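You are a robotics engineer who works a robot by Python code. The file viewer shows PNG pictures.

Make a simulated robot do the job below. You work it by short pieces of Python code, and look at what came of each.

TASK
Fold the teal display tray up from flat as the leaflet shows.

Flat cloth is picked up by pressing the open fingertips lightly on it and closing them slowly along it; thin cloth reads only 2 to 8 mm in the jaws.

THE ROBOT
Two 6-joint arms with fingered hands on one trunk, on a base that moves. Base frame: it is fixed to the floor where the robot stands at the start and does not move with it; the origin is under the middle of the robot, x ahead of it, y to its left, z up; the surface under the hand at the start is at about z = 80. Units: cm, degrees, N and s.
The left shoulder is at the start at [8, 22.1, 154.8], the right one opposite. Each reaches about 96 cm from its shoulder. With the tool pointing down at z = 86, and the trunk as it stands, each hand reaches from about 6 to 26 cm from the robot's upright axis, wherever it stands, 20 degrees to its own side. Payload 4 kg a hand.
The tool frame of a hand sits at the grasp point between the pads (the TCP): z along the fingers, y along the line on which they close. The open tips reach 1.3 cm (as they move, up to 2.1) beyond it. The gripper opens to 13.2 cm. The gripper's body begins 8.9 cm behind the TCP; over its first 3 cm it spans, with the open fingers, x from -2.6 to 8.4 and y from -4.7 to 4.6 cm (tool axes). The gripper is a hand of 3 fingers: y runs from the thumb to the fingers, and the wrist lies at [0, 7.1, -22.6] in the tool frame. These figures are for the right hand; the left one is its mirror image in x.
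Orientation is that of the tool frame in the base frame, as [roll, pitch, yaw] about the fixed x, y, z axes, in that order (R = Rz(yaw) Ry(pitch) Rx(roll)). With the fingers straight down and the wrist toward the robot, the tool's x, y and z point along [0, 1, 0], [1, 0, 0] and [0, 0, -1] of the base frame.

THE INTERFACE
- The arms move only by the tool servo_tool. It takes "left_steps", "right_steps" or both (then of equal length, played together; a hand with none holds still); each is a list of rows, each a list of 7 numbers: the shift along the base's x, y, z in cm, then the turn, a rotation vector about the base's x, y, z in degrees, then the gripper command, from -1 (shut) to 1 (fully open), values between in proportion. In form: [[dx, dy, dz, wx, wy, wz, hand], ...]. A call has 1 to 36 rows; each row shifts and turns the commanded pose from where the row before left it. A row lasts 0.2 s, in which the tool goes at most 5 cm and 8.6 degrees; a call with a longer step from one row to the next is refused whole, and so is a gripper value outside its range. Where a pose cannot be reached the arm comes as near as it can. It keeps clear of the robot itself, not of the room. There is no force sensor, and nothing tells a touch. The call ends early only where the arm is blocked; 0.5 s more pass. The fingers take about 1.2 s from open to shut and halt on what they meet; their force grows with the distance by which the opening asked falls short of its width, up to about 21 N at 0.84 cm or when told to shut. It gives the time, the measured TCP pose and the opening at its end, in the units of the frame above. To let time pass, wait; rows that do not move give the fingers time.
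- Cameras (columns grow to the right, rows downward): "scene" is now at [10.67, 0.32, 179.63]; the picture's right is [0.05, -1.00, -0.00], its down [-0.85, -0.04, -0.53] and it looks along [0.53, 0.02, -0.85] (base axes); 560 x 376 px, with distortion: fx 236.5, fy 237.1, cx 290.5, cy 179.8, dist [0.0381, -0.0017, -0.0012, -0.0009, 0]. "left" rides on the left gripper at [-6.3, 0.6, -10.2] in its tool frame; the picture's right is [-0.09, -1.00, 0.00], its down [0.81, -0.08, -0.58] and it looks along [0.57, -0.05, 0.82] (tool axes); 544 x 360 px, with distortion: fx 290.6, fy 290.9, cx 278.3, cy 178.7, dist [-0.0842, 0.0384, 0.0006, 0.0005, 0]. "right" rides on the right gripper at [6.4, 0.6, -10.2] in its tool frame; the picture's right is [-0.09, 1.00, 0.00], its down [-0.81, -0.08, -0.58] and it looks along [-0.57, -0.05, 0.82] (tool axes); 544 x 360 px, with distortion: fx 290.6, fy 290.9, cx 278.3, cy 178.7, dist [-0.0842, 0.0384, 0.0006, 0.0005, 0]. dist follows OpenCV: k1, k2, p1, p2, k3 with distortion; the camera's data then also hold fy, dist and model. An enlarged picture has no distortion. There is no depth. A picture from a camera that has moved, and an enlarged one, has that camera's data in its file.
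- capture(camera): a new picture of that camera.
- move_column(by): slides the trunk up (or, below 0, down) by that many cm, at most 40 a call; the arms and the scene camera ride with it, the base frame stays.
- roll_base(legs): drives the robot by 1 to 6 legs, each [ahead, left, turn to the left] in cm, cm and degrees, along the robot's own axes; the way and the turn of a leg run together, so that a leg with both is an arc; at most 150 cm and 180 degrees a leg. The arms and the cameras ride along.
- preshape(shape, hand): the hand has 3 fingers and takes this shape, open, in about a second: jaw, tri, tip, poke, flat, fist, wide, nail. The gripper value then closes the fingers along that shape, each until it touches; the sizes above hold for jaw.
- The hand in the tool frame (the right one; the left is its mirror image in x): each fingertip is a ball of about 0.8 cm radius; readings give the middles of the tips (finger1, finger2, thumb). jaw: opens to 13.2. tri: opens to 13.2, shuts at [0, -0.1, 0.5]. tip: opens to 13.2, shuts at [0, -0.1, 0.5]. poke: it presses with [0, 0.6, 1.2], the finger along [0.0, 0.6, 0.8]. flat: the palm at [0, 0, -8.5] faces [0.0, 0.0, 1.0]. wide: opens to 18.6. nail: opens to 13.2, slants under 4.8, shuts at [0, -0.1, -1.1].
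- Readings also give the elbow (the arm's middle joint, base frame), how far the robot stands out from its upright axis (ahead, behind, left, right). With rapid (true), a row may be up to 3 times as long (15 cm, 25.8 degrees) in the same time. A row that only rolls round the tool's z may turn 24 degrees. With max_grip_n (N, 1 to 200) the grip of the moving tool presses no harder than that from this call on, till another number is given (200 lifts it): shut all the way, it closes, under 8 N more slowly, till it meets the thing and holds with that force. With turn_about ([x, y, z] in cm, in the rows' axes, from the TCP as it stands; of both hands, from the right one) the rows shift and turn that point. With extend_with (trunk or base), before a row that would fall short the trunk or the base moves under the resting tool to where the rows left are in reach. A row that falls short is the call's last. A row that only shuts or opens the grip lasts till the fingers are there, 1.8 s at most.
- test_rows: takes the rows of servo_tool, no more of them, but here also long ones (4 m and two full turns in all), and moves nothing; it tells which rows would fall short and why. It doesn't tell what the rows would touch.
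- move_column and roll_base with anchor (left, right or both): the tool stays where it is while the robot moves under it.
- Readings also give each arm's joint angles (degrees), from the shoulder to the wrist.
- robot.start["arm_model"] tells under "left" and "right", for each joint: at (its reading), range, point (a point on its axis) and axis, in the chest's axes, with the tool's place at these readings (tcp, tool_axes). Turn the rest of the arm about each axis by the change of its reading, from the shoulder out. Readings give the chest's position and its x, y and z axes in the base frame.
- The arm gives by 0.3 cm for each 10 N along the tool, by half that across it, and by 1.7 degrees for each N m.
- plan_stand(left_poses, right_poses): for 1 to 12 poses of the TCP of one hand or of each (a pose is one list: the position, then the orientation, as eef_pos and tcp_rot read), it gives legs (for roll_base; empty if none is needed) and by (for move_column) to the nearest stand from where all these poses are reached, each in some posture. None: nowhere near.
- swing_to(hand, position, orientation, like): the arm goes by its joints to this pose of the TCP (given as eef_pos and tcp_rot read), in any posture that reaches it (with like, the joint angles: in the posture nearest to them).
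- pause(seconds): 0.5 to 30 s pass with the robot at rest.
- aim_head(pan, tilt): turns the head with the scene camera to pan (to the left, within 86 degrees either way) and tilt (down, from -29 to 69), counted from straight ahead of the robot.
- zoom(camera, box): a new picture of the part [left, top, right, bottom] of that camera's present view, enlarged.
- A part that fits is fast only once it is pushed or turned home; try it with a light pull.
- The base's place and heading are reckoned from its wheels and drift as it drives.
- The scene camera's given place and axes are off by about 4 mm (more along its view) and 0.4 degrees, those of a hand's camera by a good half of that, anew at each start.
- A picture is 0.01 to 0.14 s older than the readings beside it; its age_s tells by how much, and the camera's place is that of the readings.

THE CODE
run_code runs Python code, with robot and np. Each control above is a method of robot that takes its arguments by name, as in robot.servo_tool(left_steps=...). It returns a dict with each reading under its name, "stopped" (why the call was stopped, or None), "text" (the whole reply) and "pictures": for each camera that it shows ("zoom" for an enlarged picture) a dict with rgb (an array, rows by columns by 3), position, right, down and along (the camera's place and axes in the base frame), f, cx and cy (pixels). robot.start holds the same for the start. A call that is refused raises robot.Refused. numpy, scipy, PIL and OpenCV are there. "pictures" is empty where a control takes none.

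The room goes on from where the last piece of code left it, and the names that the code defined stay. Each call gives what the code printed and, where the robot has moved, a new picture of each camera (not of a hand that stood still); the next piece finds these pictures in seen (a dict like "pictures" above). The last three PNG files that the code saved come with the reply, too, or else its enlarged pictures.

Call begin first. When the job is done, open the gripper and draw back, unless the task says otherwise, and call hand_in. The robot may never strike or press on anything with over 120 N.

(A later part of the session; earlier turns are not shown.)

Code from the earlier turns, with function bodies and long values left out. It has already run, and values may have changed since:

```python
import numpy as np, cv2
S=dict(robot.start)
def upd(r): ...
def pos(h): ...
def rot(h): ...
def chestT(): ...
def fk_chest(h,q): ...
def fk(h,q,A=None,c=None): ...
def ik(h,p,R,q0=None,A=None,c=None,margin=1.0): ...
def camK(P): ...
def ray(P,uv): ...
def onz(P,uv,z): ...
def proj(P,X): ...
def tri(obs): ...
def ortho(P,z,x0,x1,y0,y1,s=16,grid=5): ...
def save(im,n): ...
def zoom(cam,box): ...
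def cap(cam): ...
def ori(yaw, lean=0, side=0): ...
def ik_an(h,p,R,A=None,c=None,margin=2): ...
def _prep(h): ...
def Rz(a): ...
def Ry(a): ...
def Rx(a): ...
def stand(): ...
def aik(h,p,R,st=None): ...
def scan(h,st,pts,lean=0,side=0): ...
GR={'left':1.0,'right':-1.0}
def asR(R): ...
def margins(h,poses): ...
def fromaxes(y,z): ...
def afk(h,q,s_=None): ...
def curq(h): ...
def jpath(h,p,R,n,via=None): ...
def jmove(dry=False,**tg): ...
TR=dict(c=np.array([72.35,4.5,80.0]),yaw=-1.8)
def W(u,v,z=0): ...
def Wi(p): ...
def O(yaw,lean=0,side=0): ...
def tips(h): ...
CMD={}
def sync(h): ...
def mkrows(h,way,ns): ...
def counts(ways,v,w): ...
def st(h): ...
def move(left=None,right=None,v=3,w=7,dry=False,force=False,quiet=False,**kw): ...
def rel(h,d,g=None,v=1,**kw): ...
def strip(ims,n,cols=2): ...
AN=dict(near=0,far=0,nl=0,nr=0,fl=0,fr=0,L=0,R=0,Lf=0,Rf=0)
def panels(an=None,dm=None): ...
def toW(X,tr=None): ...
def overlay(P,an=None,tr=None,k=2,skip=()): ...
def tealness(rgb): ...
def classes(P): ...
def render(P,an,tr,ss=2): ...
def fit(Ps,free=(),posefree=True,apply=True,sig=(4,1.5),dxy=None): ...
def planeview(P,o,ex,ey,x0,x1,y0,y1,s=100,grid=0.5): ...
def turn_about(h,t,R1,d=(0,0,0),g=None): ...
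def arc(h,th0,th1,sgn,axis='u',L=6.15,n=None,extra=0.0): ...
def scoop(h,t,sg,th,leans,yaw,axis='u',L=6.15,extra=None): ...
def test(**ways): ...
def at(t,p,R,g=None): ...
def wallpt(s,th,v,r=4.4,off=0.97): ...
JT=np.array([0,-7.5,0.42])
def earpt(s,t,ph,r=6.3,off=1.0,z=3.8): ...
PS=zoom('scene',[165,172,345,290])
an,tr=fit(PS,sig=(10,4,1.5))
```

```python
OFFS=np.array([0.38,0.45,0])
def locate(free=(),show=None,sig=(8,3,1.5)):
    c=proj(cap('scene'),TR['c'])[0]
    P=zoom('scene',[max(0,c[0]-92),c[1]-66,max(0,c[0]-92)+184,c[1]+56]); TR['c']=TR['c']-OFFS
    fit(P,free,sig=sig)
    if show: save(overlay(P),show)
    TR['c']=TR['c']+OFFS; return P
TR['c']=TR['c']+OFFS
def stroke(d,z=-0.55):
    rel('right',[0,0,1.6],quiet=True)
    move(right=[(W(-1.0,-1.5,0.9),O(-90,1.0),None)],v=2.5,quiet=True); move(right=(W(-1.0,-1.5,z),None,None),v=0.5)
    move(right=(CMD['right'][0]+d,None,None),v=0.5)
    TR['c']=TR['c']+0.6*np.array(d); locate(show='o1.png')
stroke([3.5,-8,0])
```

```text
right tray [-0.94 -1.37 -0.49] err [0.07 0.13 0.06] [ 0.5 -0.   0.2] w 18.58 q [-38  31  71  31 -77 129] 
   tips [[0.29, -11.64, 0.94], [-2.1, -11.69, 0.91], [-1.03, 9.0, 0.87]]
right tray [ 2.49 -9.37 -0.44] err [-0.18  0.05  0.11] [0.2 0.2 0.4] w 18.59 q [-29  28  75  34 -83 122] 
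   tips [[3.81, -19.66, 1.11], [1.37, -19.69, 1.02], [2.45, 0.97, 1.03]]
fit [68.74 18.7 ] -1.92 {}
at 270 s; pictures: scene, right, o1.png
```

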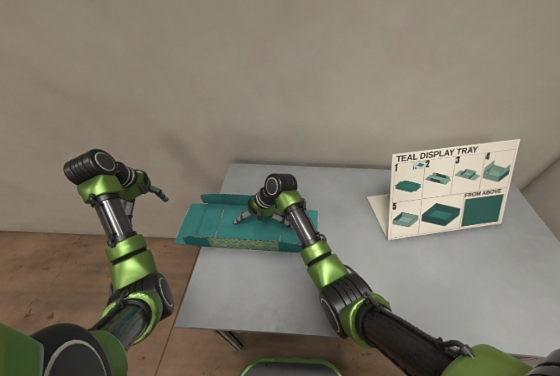

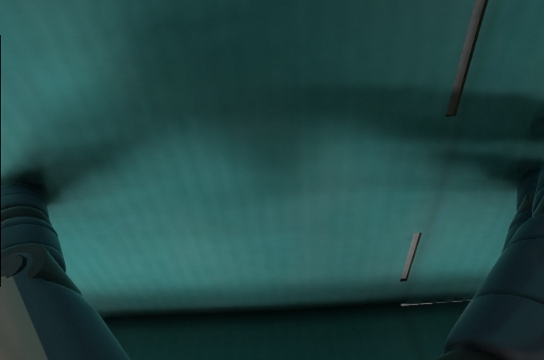

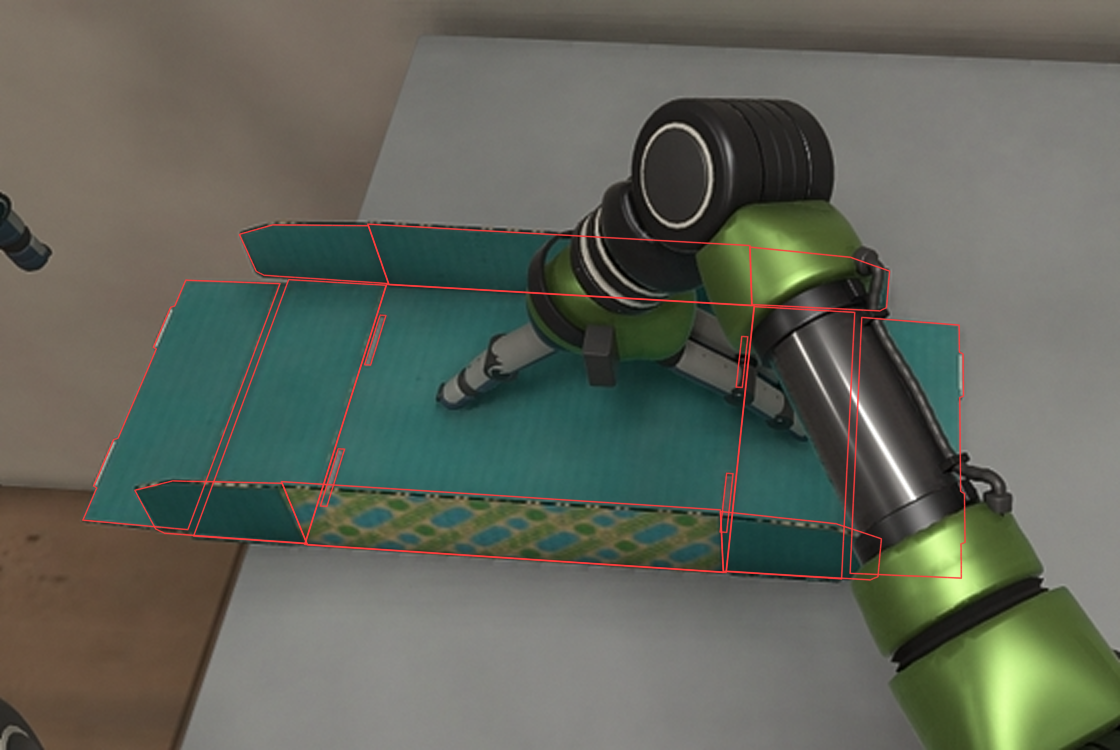

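```python
stroke([5.5,-11.5,0])
rel('right',[0,0,1.8],quiet=True)
for dz in (6,10,14):
    s_=stand()+[0,0,dz,0]
    hr=aik('right',W(0,-7,-0.9),O(-90,1),s_)
    print('dz',dz,'holder',np.round(hr[0][0]) if hr else None)
    for yw,ln in[(90,0),(110,0),(135,0),(135,-10)]:
        Re=O(yw,ln)
        print('  ',yw,ln,[(lambda s:round(s[0][1]) if s else None)(aik('left',*at(JT,p,Re)[:2],s_)) for p in[earpt(-1,1,-12,z=9),earpt(-1,1,0),earpt(-1,1,126),earpt(1,1,-12),earpt(1,1,126,z=9)]],
          [(lambda s:round(s[0][1]) if s else None)(aik('right',*at(JT,p,O(-yw,ln))[:2],s_)) for p in[earpt(-1,-1,-12,z=9),earpt(-1,-1,0),earpt(-1,-1,126),earpt(1,-1,-12),earpt(1,-1,126,z=9)]])
```

```text
right tray [-1.03 -1.44 -0.36] err [-0.03  0.07  0.19] [0.1 0.2 0.3] w 18.59 q [-34  29  74  32 -80 126] 
   tips [[0.28, -11.77, 1.11], [-2.16, -11.75, 1.12], [-1.13, 8.93, 0.95]]
right tray [  4.66 -12.56  -0.34] err [-0.21  0.26  0.21] [0.1 0.1 0. ] w 18.54 q [-21  29  75  36 -87 116] 
   tips [[5.92, -22.9, 1.13], [3.48, -22.87, 1.13], [4.61, -2.3, 1.01]]
fit [71.21 12.8 ] -5.25 {}
dz 6 holder [-21.  24.  71.  35. -78. 115.]
   90 0 [-15, -8, 1, None, 1] [7, 13, 22, 23, 18]
   110 0 [-6, 1, 11, 23, 10] [18, 26, 32, 32, 27]
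   135 0 [8, 15, 25, 32, 21] [13, 17, 8, 26, 10]
   135 -10 [11, 18, 30, 35, 28] [14, 23, 12, 32, 14]
dz 10 holder [-21.  25.  64.  36. -72. 110.]
   90 0 [-10, -3, 6, None, 6] [12, 18, 27, 28, 23]
   110 0 [-1, 6, 16, 30, 14] [24, 31, 38, 37, 32]
   135 0 [13, 20, 30, 37, 27] [15, 19, 9, 28, 12]
   135 -10 [16, 22, 34, 40, 32] [19, 28, 14, 36, 16]
dz 14 holder [-21.  26.  54.  38. -66. 105.]
   90 0 [-6, 2, 11, None, 11] [17, 24, 32, 35, 28]
   110 0 [4, 11, 21, None, 19] [30, 37, 44, 42, 38]
   135 0 [18, 25, 35, 43, 32] [17, 21, 11, 31, 13]
   135 -10 [20, 26, 39, 45, 37] [26, 32, 17, 40, 18]
at 280 s; pictures: scene, right, o1.png
```

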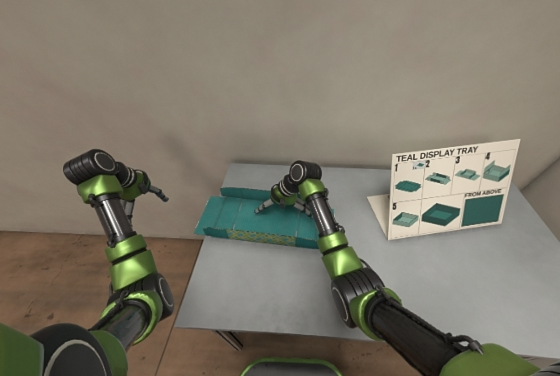

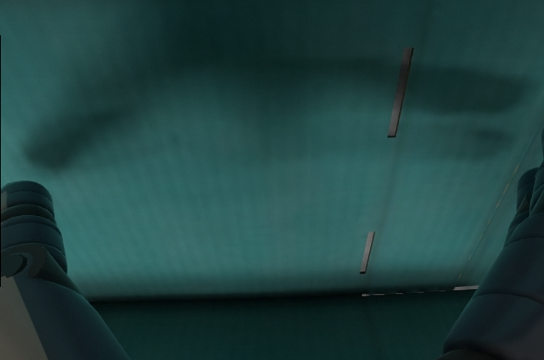

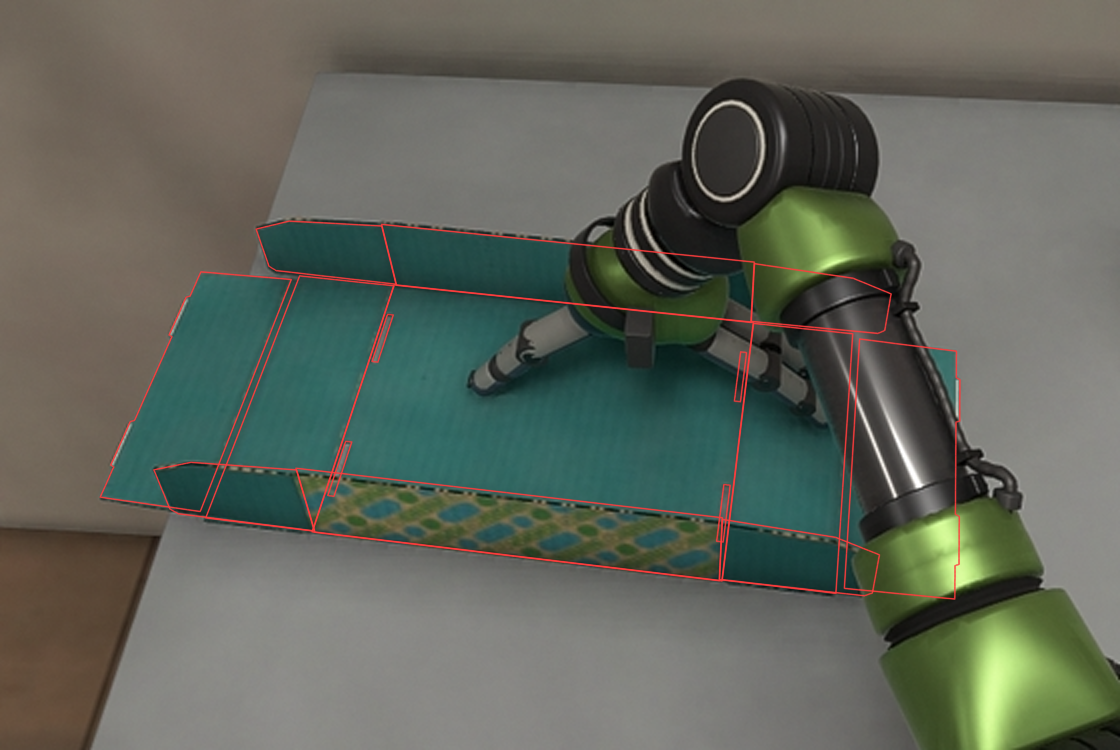

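```python
r=upd(robot.move_column(by=10,anchor='both')); sync('left'); sync('right')
move(right=[(W(0,-7.5,0.8),O(-90,1.0),None),(W(0,-7.5,-0.85),None,None)],v=0.6)
Re=O(125,-5)
move(left=[at(JT,earpt(-1,1,-14,z=10),Re,1)],v=2.5)
move(left=[at(JT,earpt(-1,1,-12),Re,1)],v=1.5)
locate(show='o1.png'); PL=cap('left'); an,tr=fit(PL,apply=False); save(overlay(PL),'o2.png')
```

```text
right tray [ 0.03 -7.62 -0.46] err [ 0.02 -0.12  0.39] [ 0.6 -0.1  0.2] w 18.54 q [-21  23  68  37 -74 111] 
   tips [[1.31, -17.96, 0.92], [-1.13, -17.94, 0.92], [-0.04, 2.68, 0.96]]
left tray [-15.73  23.54   9.79] err [-0.06 -0.02  0.03] [ 0.1 -0.3 -0.1] w 13.2 q [  34    4  110   48 -109  104] 
   tips [[-18.96, 30.23, 8.5], [-20.88, 28.9, 8.63], [-11.42, 17.32, 10.07]]
left tray [-15.68  23.58   3.8 ] err [-0.23 -0.06  0.24] [ 0.  -0.2  0.1] w 13.2 q [  34    2  102   46 -102   97] 
   tips [[-18.94, 30.25, 2.51], [-20.85, 28.91, 2.64], [-11.36, 17.37, 4.08]]
fit [71.22 12.76] -5.46 {}
fit [71.5  14.92] -6.47 {}
at 287 s; pictures: scene, right, left, o1.png, o2.png
```

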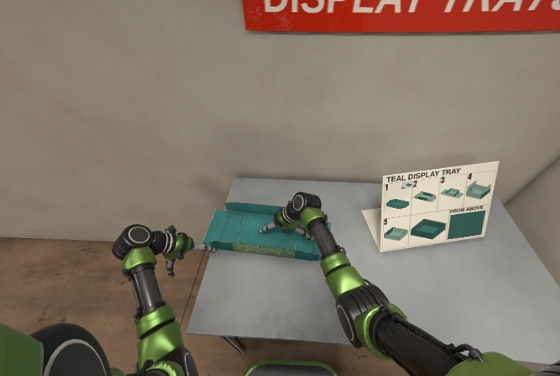

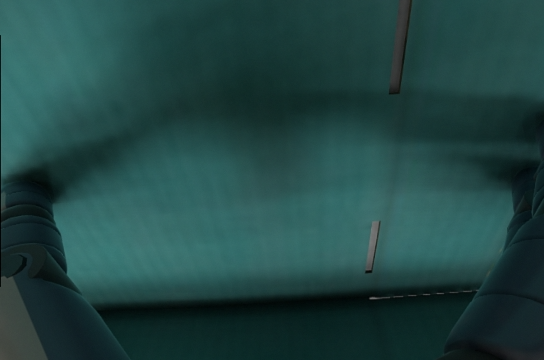

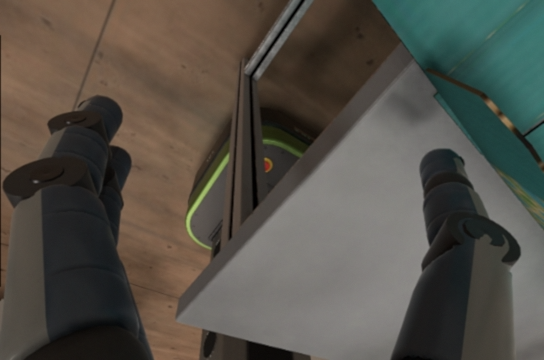

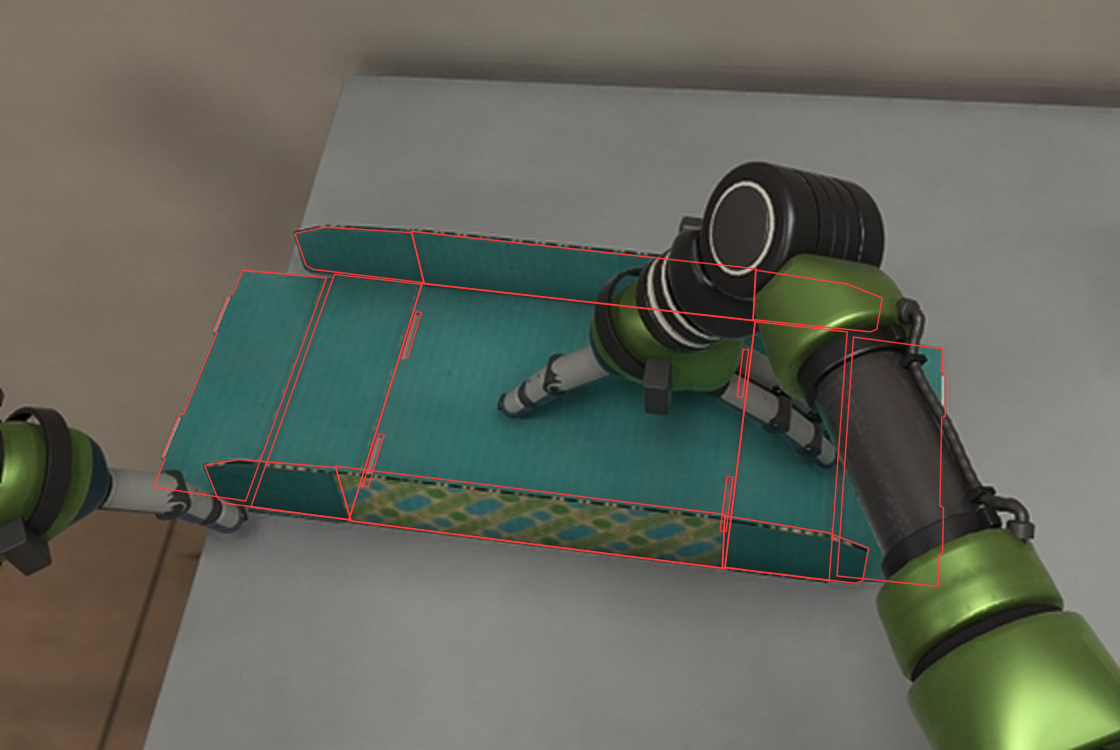

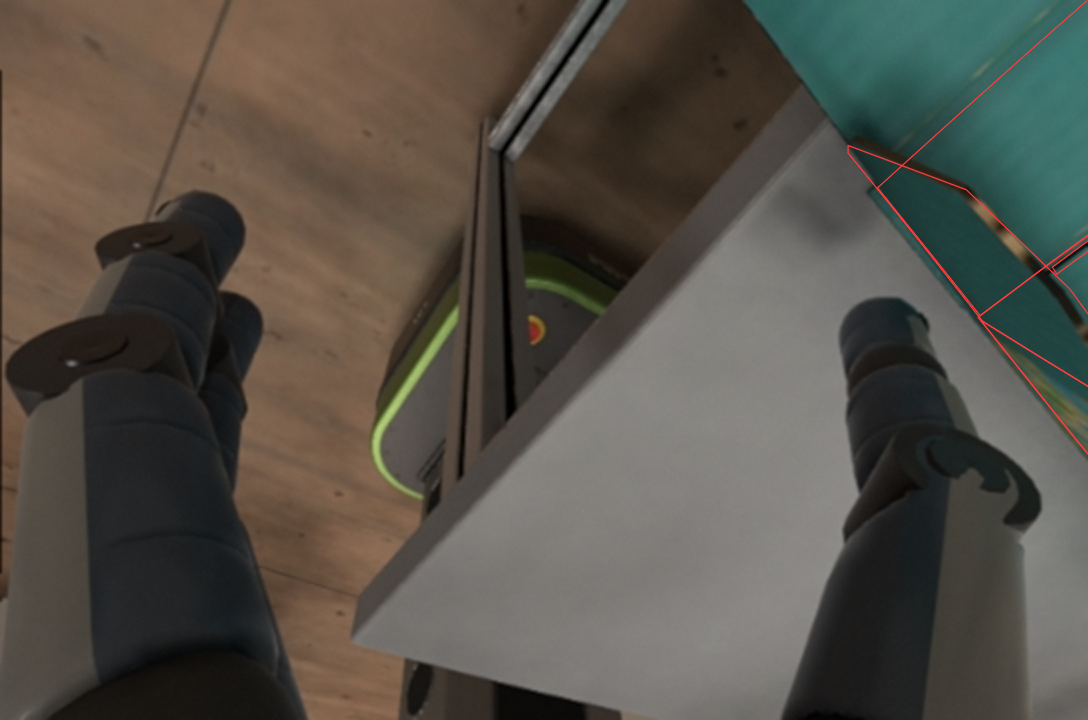

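```python
def ear(h,s,t,angs,R,**kw): return move(**{h:[at(JT,earpt(s,t,a),R) for a in angs]},v=1.0,**kw)
def view(box=None):
    c=proj(cap('scene'),TR['c'])[0]
    return zoom('scene',box or [c[0]-80,c[1]-58,c[0]+80,c[1]+49])
ear('left',-1,1,np.arange(-6,43,6),Re); ims=[cap('left'),view()]
ear('left',-1,1,np.arange(49,92,7),Re); ims+=[cap('left'),view()]
strip(ims,'s.png'); st('right')
```

```text
left tray [-9.78 23.    3.62] err [-0.06 -0.03  0.06] [ 0.1 -0.2  0.1] w 13.2 q [ 28   8  94  46 -98 100] 
   tips [[-13.07, 29.66, 2.34], [-14.97, 28.31, 2.47], [-5.43, 16.81, 3.89]]
left tray [-6.89 18.5   3.62] err [-0.02 -0.07  0.06] [ 0.1 -0.2  0.1] w 13.06 q [ 21   8  94  44 -92 104] 
   tips [[-10.18, 25.16, 2.34], [-12.08, 23.82, 2.47], [-2.55, 12.33, 3.99]]
right tray [ 0.05 -7.49 -0.33] err [ 0.04 -0.03  0.52] [ 0.7 -0.2  0.2] w 18.44 q [-21  23  68  37 -74 111] 
   tips [[1.37, -17.65, 0.91], [-1.13, -17.63, 0.92], [-0.03, 2.67, 1.02]]
at 292 s; pictures: scene, left, s.png
```

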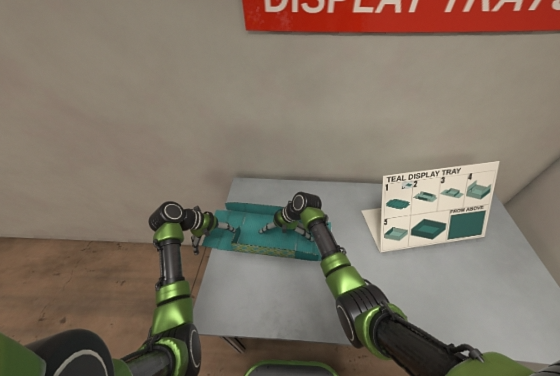

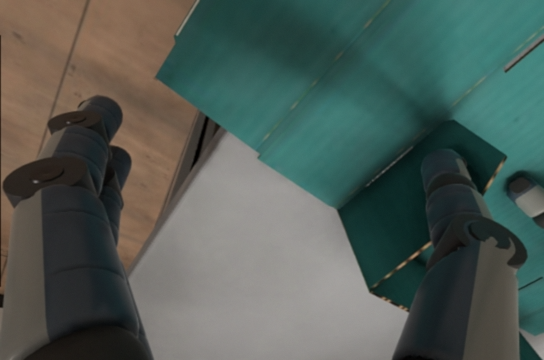

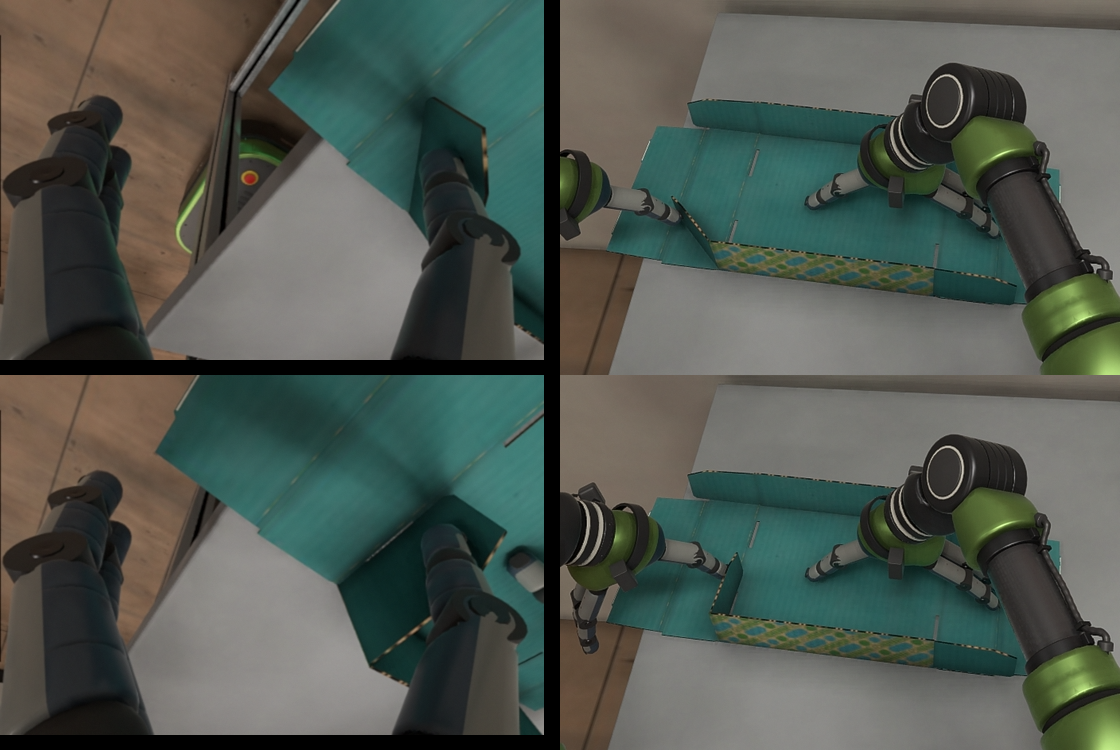

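```python
ear('left',-1,1,[98,105,112,118,124,128],Re); P1=view()
ear('left',-1,1,[118,108,98,88,78,68,62],Re); P2=view(); PL=cap('left')
def ov(P,k=2,**an):
    A=dict(AN);A.update(an); tr=dict(TR)
    if P['position'][2]>140: tr['c']=TR['c']-OFFS
    return overlay(P,A,tr,k)
strip([ov(P1,1,nl=128),ov(P2,1,nl=85)],'s.png'); save(ov(PL,nl=85),'o2.png')
```

```text
left tray [-7.74 14.45  3.71] err [-0.13 -0.13  0.15] [ 0.1 -0.2  0.2] w 13.16 q [ 17   5  98  44 -90 108] 
   tips [[-11.04, 21.11, 2.43], [-12.94, 19.76, 2.56], [-3.4, 8.37, 4.02]]
left tray [-8.1  21.35  3.68] err [-0.01 -0.18  0.12] [ 0.  -0.2  0.1] w 13.17 q [ 25   9  93  45 -95 101] 
   tips [[-11.38, 28.01, 2.39], [-13.29, 26.66, 2.52], [-3.77, 15.26, 4.01]]
at 297 s; pictures: scene, left, s.png, o2.png
```

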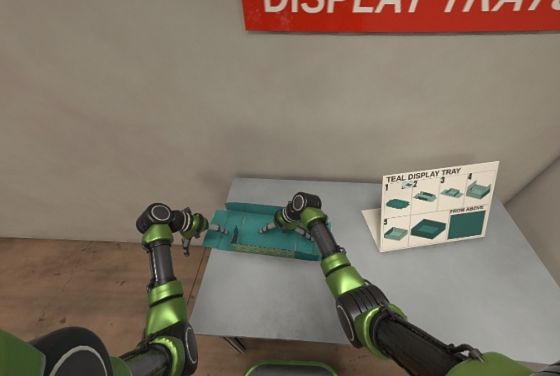

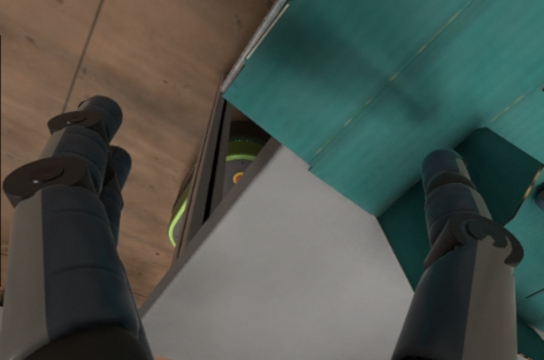

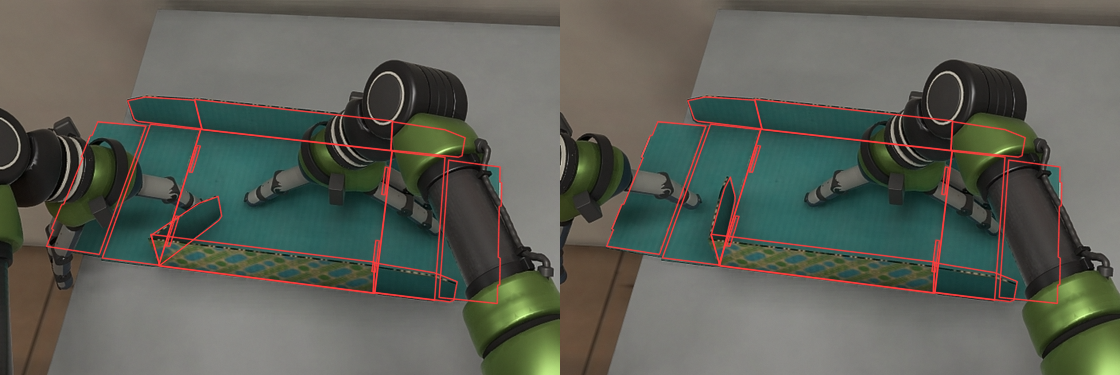

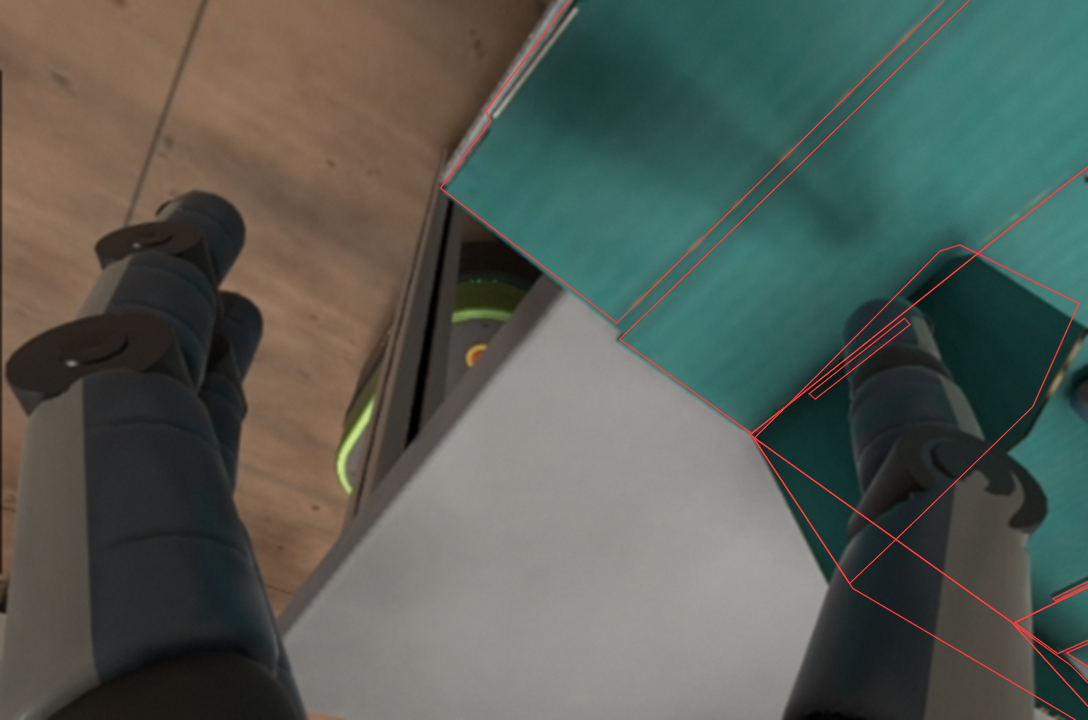

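```python
AN.update(nl=87,near=92)
move(left=[at(JT,earpt(-1,1,62,z=10),Re),at(JT,earpt(1,1,-14,z=10),Re)],v=2.5,quiet=True)
move(left=[at(JT,earpt(1,1,-12),Re,1)],v=1.5); ims=[cap('left'),view()]
ear('left',1,1,np.arange(-6,43,6),Re); ims+=[cap('left'),view()]
strip(ims,'s.png')
```

```text
left tray [ 6.74 23.74  3.48] err [-0.08  0.11 -0.08] [ 0.  -0.2  0.1] w 13.17 q [ 20  34  56  45 -83  97] 
   tips [[3.46, 30.4, 2.19], [1.55, 29.06, 2.32], [11.07, 17.65, 3.81]]
left tray [ 1.04 23.12  3.64] err [-0.02  0.08  0.08] [ 0.  -0.2  0.2] w 13.18 q [ 22  23  73  44 -89 100] 
   tips [[-2.25, 29.77, 2.35], [-4.15, 28.42, 2.48], [5.38, 17.03, 3.97]]
at 303 s; pictures: scene, left, s.png
```

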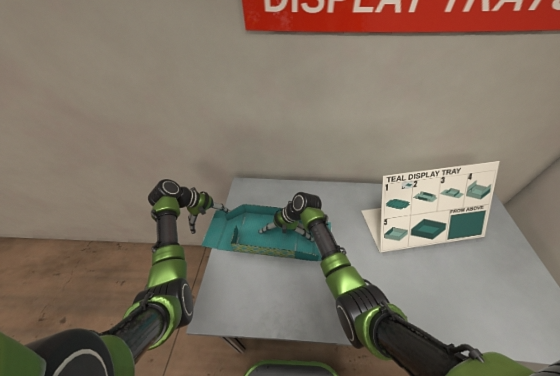

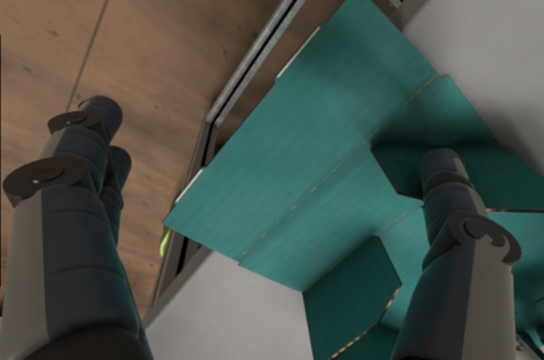

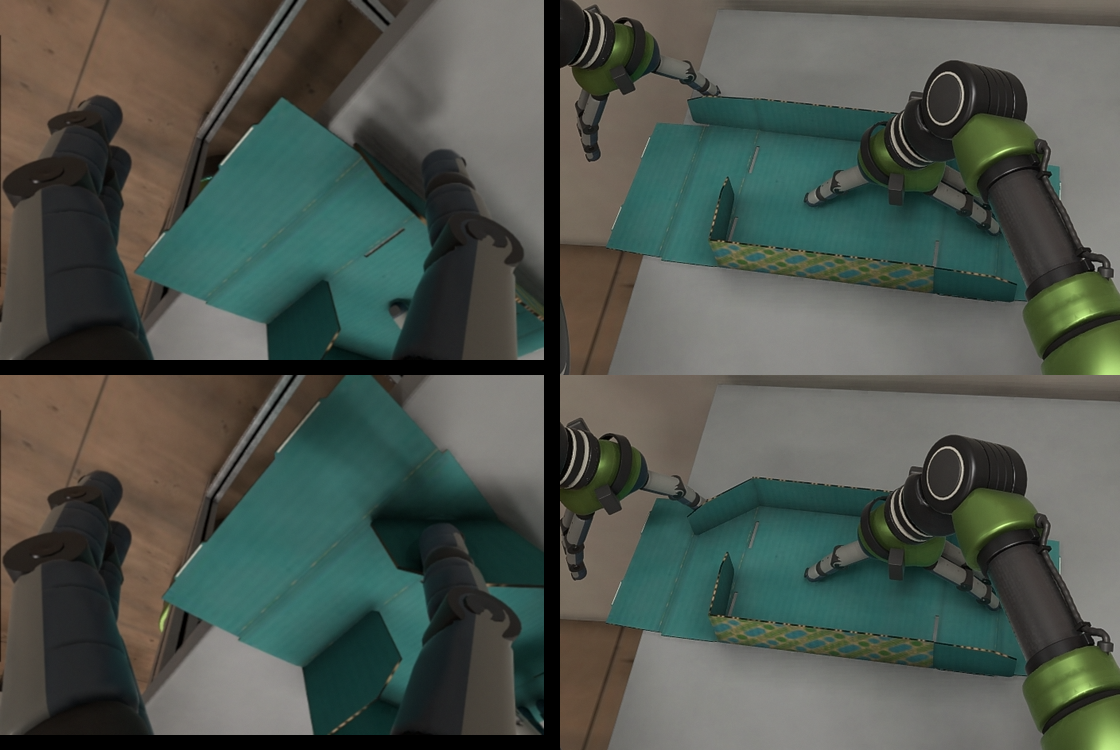

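```python
ear('left',1,1,[49,56,63,70,77,84,91,98,105,112,118,124,128],Re); P1=view()
ear('left',1,1,[118,108,98,88,78,68,62],Re,quiet=True)
move(left=[at(JT,earpt(1,1,60,z=10),Re)],v=2.5); P2=view(); PL=cap('left')
strip([ov(P1,1,fl=128),ov(P2,1,fl=85)],'s.png'); save(ov(PL,fl=85),'o2.png')
```

```text
left tray [-1.02 14.48  3.8 ] err [ 0.01 -0.11  0.24] [ 0.1 -0.2  0.1] w 13.19 q [ 14  15  86  43 -86 108] 
   tips [[-4.31, 21.14, 2.52], [-6.21, 19.8, 2.65], [3.44, 8.26, 3.98]]
left tray [-0.5  21.53  9.99] err [-0.1  -0.16  0.23] [ 0.1 -0.2  0.2] w 13.15 q [ 21  21  87  45 -96 109] 
   tips [[-3.8, 28.19, 8.71], [-5.7, 26.84, 8.84], [3.83, 15.42, 10.21]]
at 310 s; pictures: scene, left, s.png, o2.png
```

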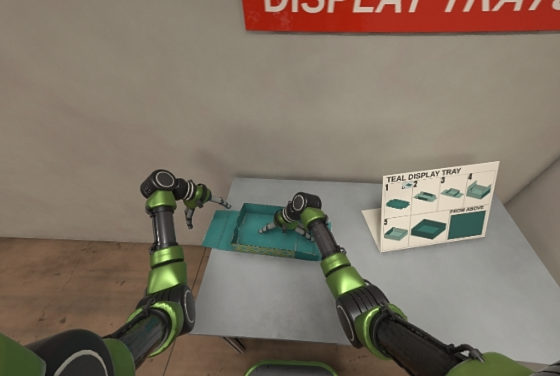

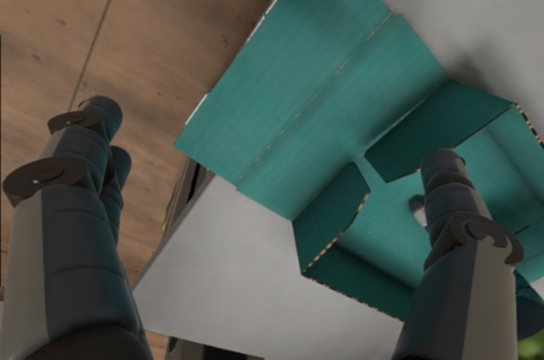

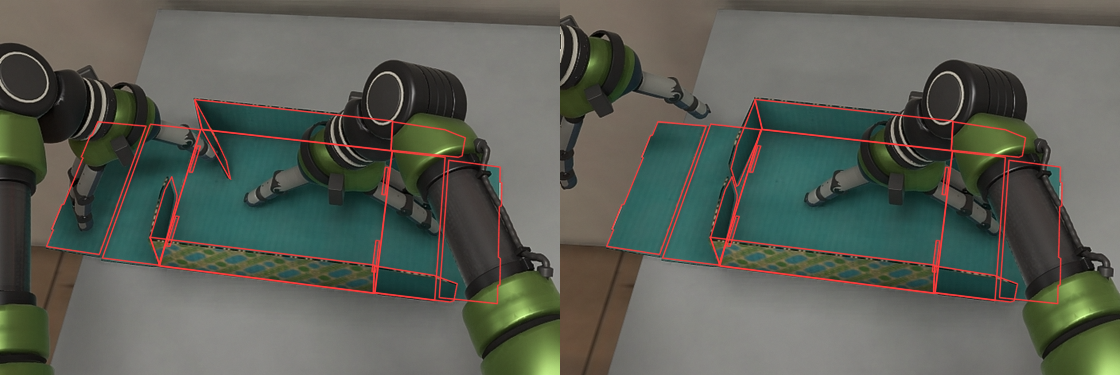

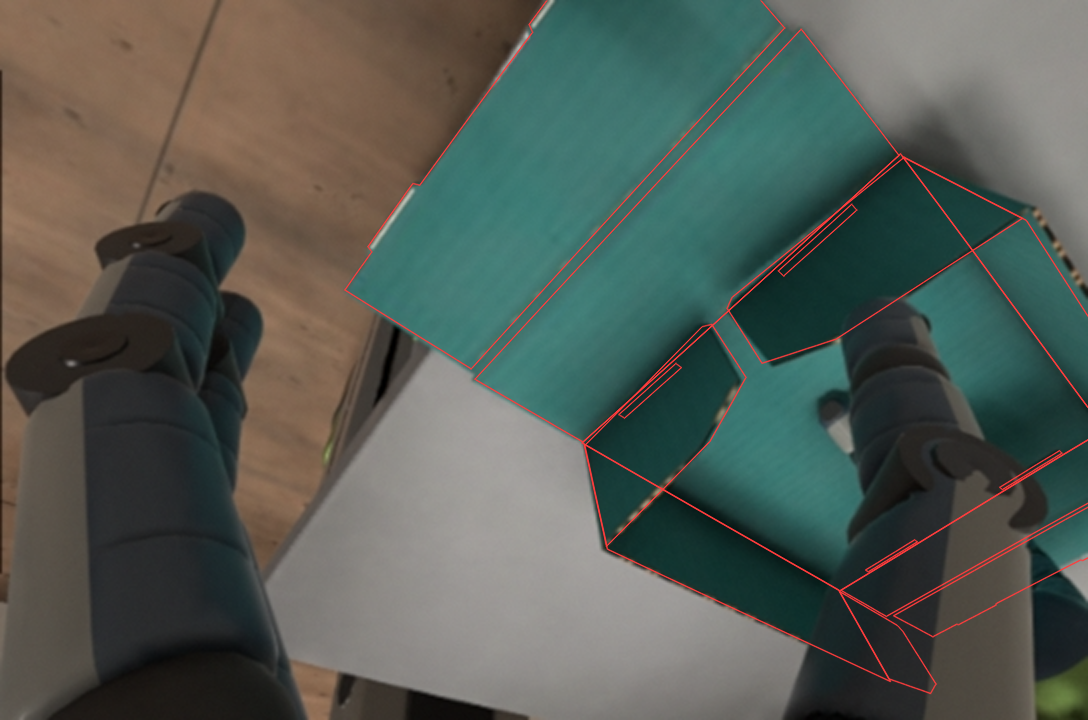

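```python
AN.update(fl=86,far=88.5)
rel('right',[0,0,2],quiet=True)
move(right=(W(0,-13,11),O(-100,0),None),v=2.5,quiet=True)
upd(robot.preshape(shape='jaw',hand='right')); GR['right']=1
move(left=[(W(0,10,11),O(100,0),0.75)],right=[at(JT,earpt(-1,-1,-14,z=10),O(-105,-5),1)],v=2.5)
move(left=[(W(0,10,2.2),O(92,1),0.75)],v=2); 
move(left=[(W(0,10,1.0),O(92,1),0.75)],v=0.4)
Rr=O(-105,-5)
move(right=[at(JT,earpt(-1,-1,-12),Rr,1)],v=1.5)
locate(show='o1.png'); save(ov(cap('right')),'o2.png')
```

```text
left tray [ 0.09  9.67 11.13] err [ 0.06 -0.33  0.13] [-0.3 -0.3  0.3] w 11.67 q [   7   22   89   42 -106  102] 
   tips [[0.09, 16.26, 10.49], [-2.3, 15.97, 10.46], [1.26, 3.09, 10.67]]
right tray [-13.24 -24.71   9.54] err [ 0.07 -0.04 -0.22] [-0.1  0.   0.2] w 13.16 q [ -2  -7 122  41 -92 123] 
   tips [[-13.96, -32.1, 8.39], [-16.32, -31.45, 8.49], [-11.27, -17.41, 9.88]]
left tray [ 0.06 10.02  2.26] err [0.06 0.02 0.06] [-0.2 -0.2 -0. ] w 11.67 q [   6   22   74   39 -101   86] 
   tips [[1.01, 16.55, 1.74], [-1.4, 16.61, 1.72], [0.27, 3.34, 1.68]]
left tray [ 0.09 10.02  1.38] err [0.09 0.01 0.38] [-0.3 -0.4 -0. ] w 11.66 q [   6   22   73   39 -100   85] 
   tips [[1.04, 16.54, 0.86], [-1.37, 16.6, 0.82], [0.3, 3.34, 0.81]]
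right tray [-12.85 -24.72   3.54] err [ 0.25  0.01 -0.02] [-0.1  0.   0.2] w 13.16 q [ -2  -9 113  41 -84 116] 
   tips [[-13.58, -32.11, 2.39], [-15.93, -31.47, 2.49], [-10.89, -17.42, 3.88]]
fit [71.25 12.87] -4.95 {}
at 321 s; pictures: scene, right, left, o1.png, o2.png
```

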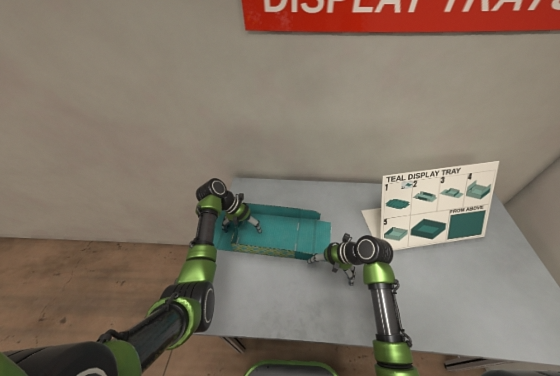

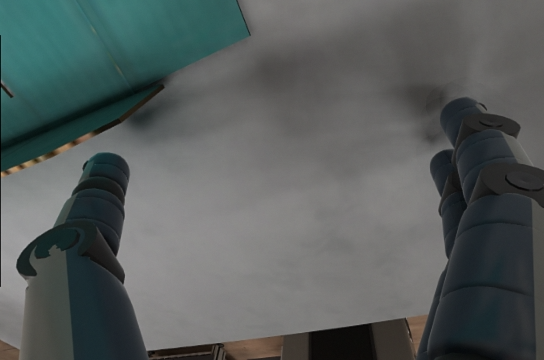

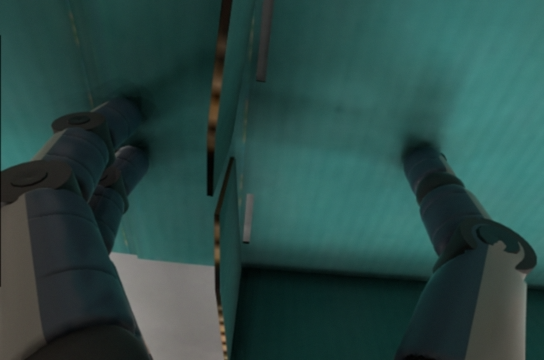

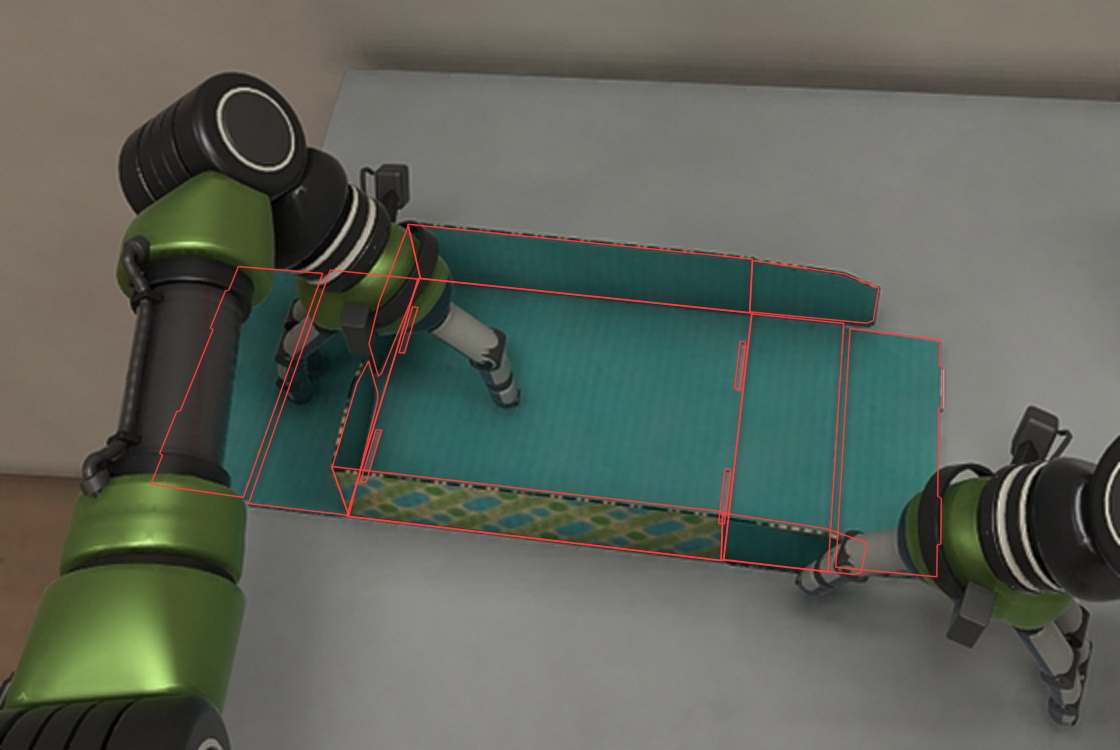

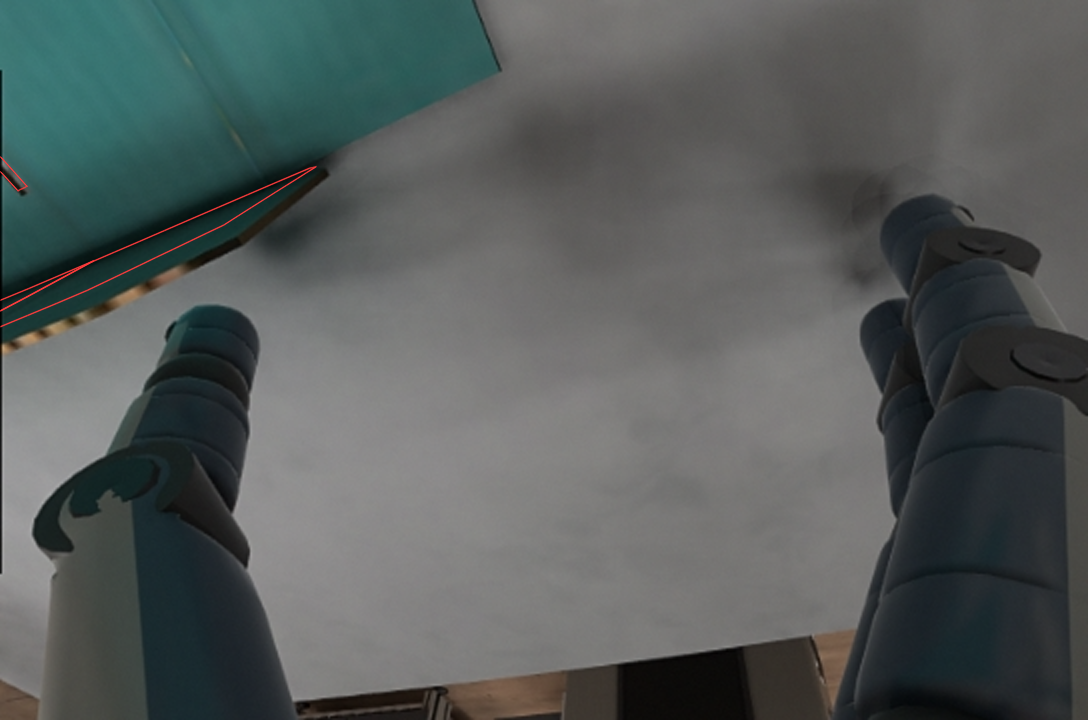

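```python
ear('right',-1,-1,np.arange(-6,43,6),Rr); P0=view()
ear('right',-1,-1,[49,56,63,70,77,84,91,98,105,112,118,124,128],Rr); P1=view()
ear('right',-1,-1,[118,108,98,88,78,68,62],Rr,quiet=True)
move(right=[at(JT,earpt(-1,-1,60,z=10),Rr)],v=2.5); P2=view(); PR=cap('right')
strip([ov(P0,1,nr=42),ov(P1,1,nr=128),ov(P2,1,nr=86),P2],'s.png'); save(ov(PR,nr=86),'o2.png')
```

```text
right tray [ -7.23 -23.99   3.68] err [0.18 0.13 0.12] [-0.1  0.   0.3] w 13.15 q [ -2   0 104  41 -85 116] 
   tips [[-8.01, -31.37, 2.53], [-10.36, -30.71, 2.63], [-5.28, -16.75, 3.96]]
right tray [ -5.1  -15.64   3.62] err [0.21 0.03 0.06] [-0.1  0.   0.2] w 13.2 q [-13   6  97  37 -77 124] 
   tips [[-5.89, -23.03, 2.47], [-8.23, -22.36, 2.57], [-3.1, -8.4, 3.75]]
right tray [ -5.83 -22.87   9.93] err [ 0.08 -0.07  0.17] [-0.  -0.1  0.2] w 13.09 q [ -4   4 109  40 -91 123] 
   tips [[-6.62, -30.25, 8.77], [-8.97, -29.58, 8.87], [-3.82, -15.63, 10.21]]
at 331 s; pictures: scene, right, s.png, o2.png
```

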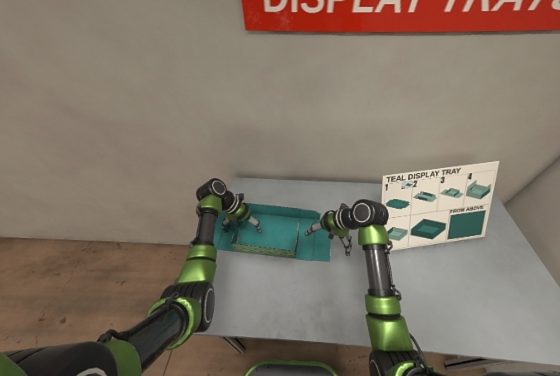

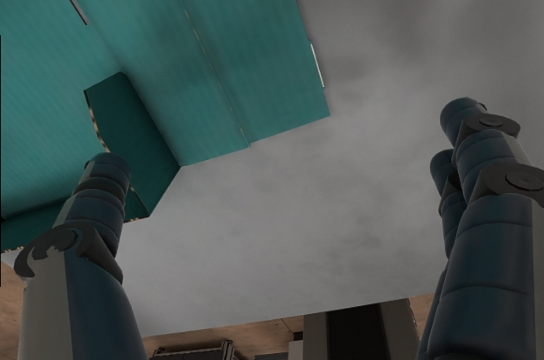

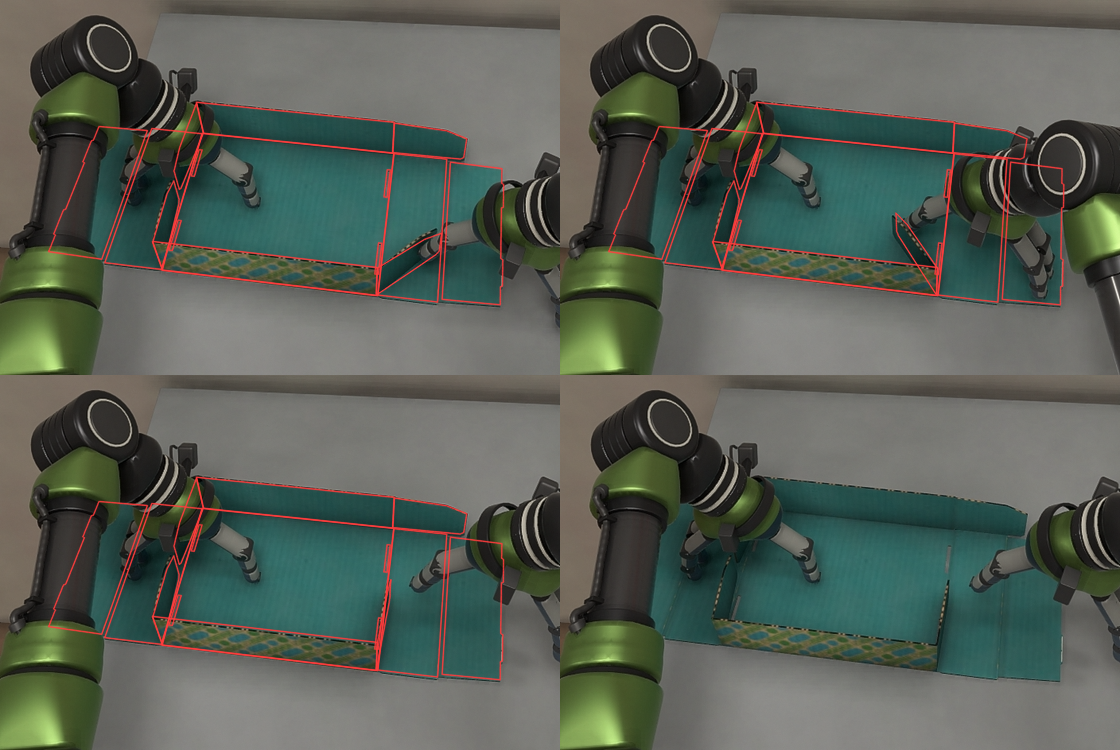

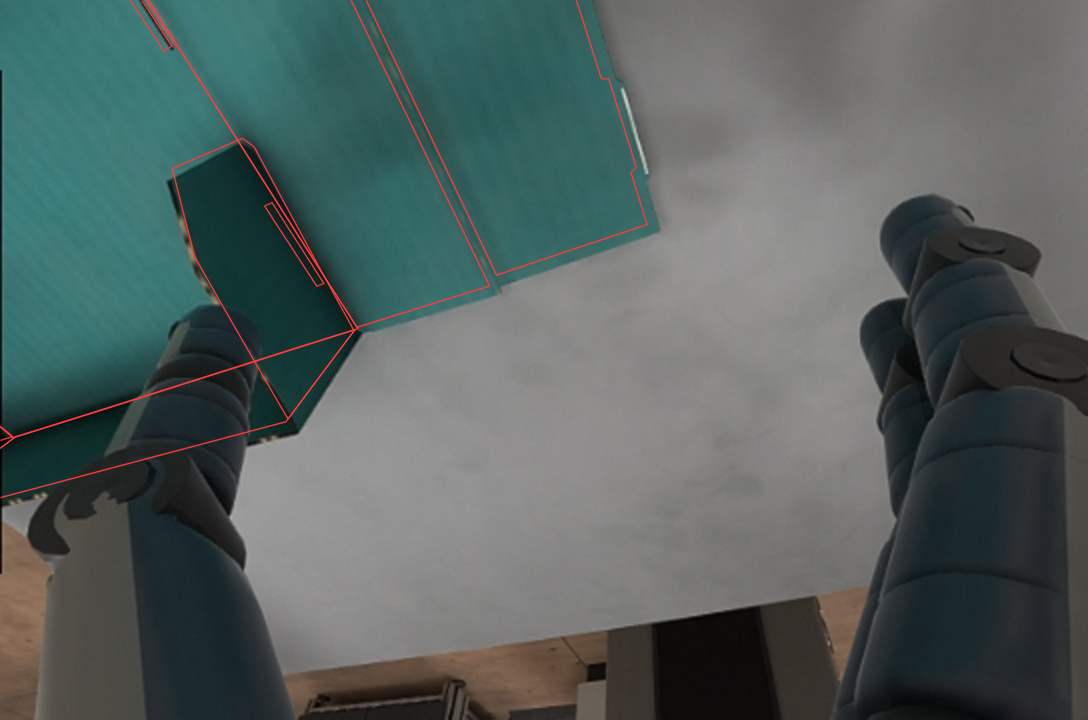

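```python
AN.update(nr=89)
move(right=[at(JT,earpt(1,-1,-16,z=10),Rr)],v=2.5,quiet=True)
move(right=[at(JT,earpt(1,-1,-14),Rr,1)],v=1.5); save(ov(cap('right')),'o1.png')
ear('right',1,-1,np.arange(-6,43,6),Rr); P0=view()
ear('right',1,-1,[49,56,63,70,77,84,91,98,105,112,118,123,127],Rr); P1=view()
ear('right',1,-1,[118,108,98,88,78,68,62],Rr,quiet=True)
move(right=[at(JT,earpt(1,-1,60,z=10),Rr)],v=2.5); P2=view(); PR=cap('right')
strip([ov(P0,1,fr=42),ov(P1,1,fr=127),ov(P2,1,fr=86),P2],'s.png'); save(ov(PR,fr=86),'o2.png')
```

```text
right tray [  9.6  -24.61   3.61] err [0.25 0.03 0.05] [-0.1  0.   0.1] w 13.09 q [  0  26  68  42 -79 108] 
   tips [[8.8, -31.99, 2.46], [6.45, -31.32, 2.56], [11.63, -17.37, 3.87]]
right tray [  3.42 -24.1    3.66] err [0.03 0.03 0.1 ] [-0.  -0.   0.1] w 13.18 q [ -1  16  84  42 -82 112] 
   tips [[2.61, -31.48, 2.5], [0.27, -30.81, 2.6], [5.36, -16.95, 3.85]]
right tray [  1.34 -15.92   3.73] err [ 0.1  -0.14  0.17] [-0.1 -0.1  0.2] w 13.18 q [-11  15  85  38 -76 120] 
   tips [[0.55, -23.3, 2.58], [-1.79, -22.64, 2.68], [3.35, -8.67, 3.96]]
right tray [  1.81 -22.98   9.94] err [-0.11 -0.17  0.18] [-0.1 -0.1  0.2] w 13.18 q [ -2  15  95  41 -90 120] 
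   tips [[1.02, -30.36, 8.79], [-1.32, -29.69, 8.89], [3.82, -15.72, 10.17]]
at 344 s; pictures: scene, right, o1.png, s.png, o2.png
```

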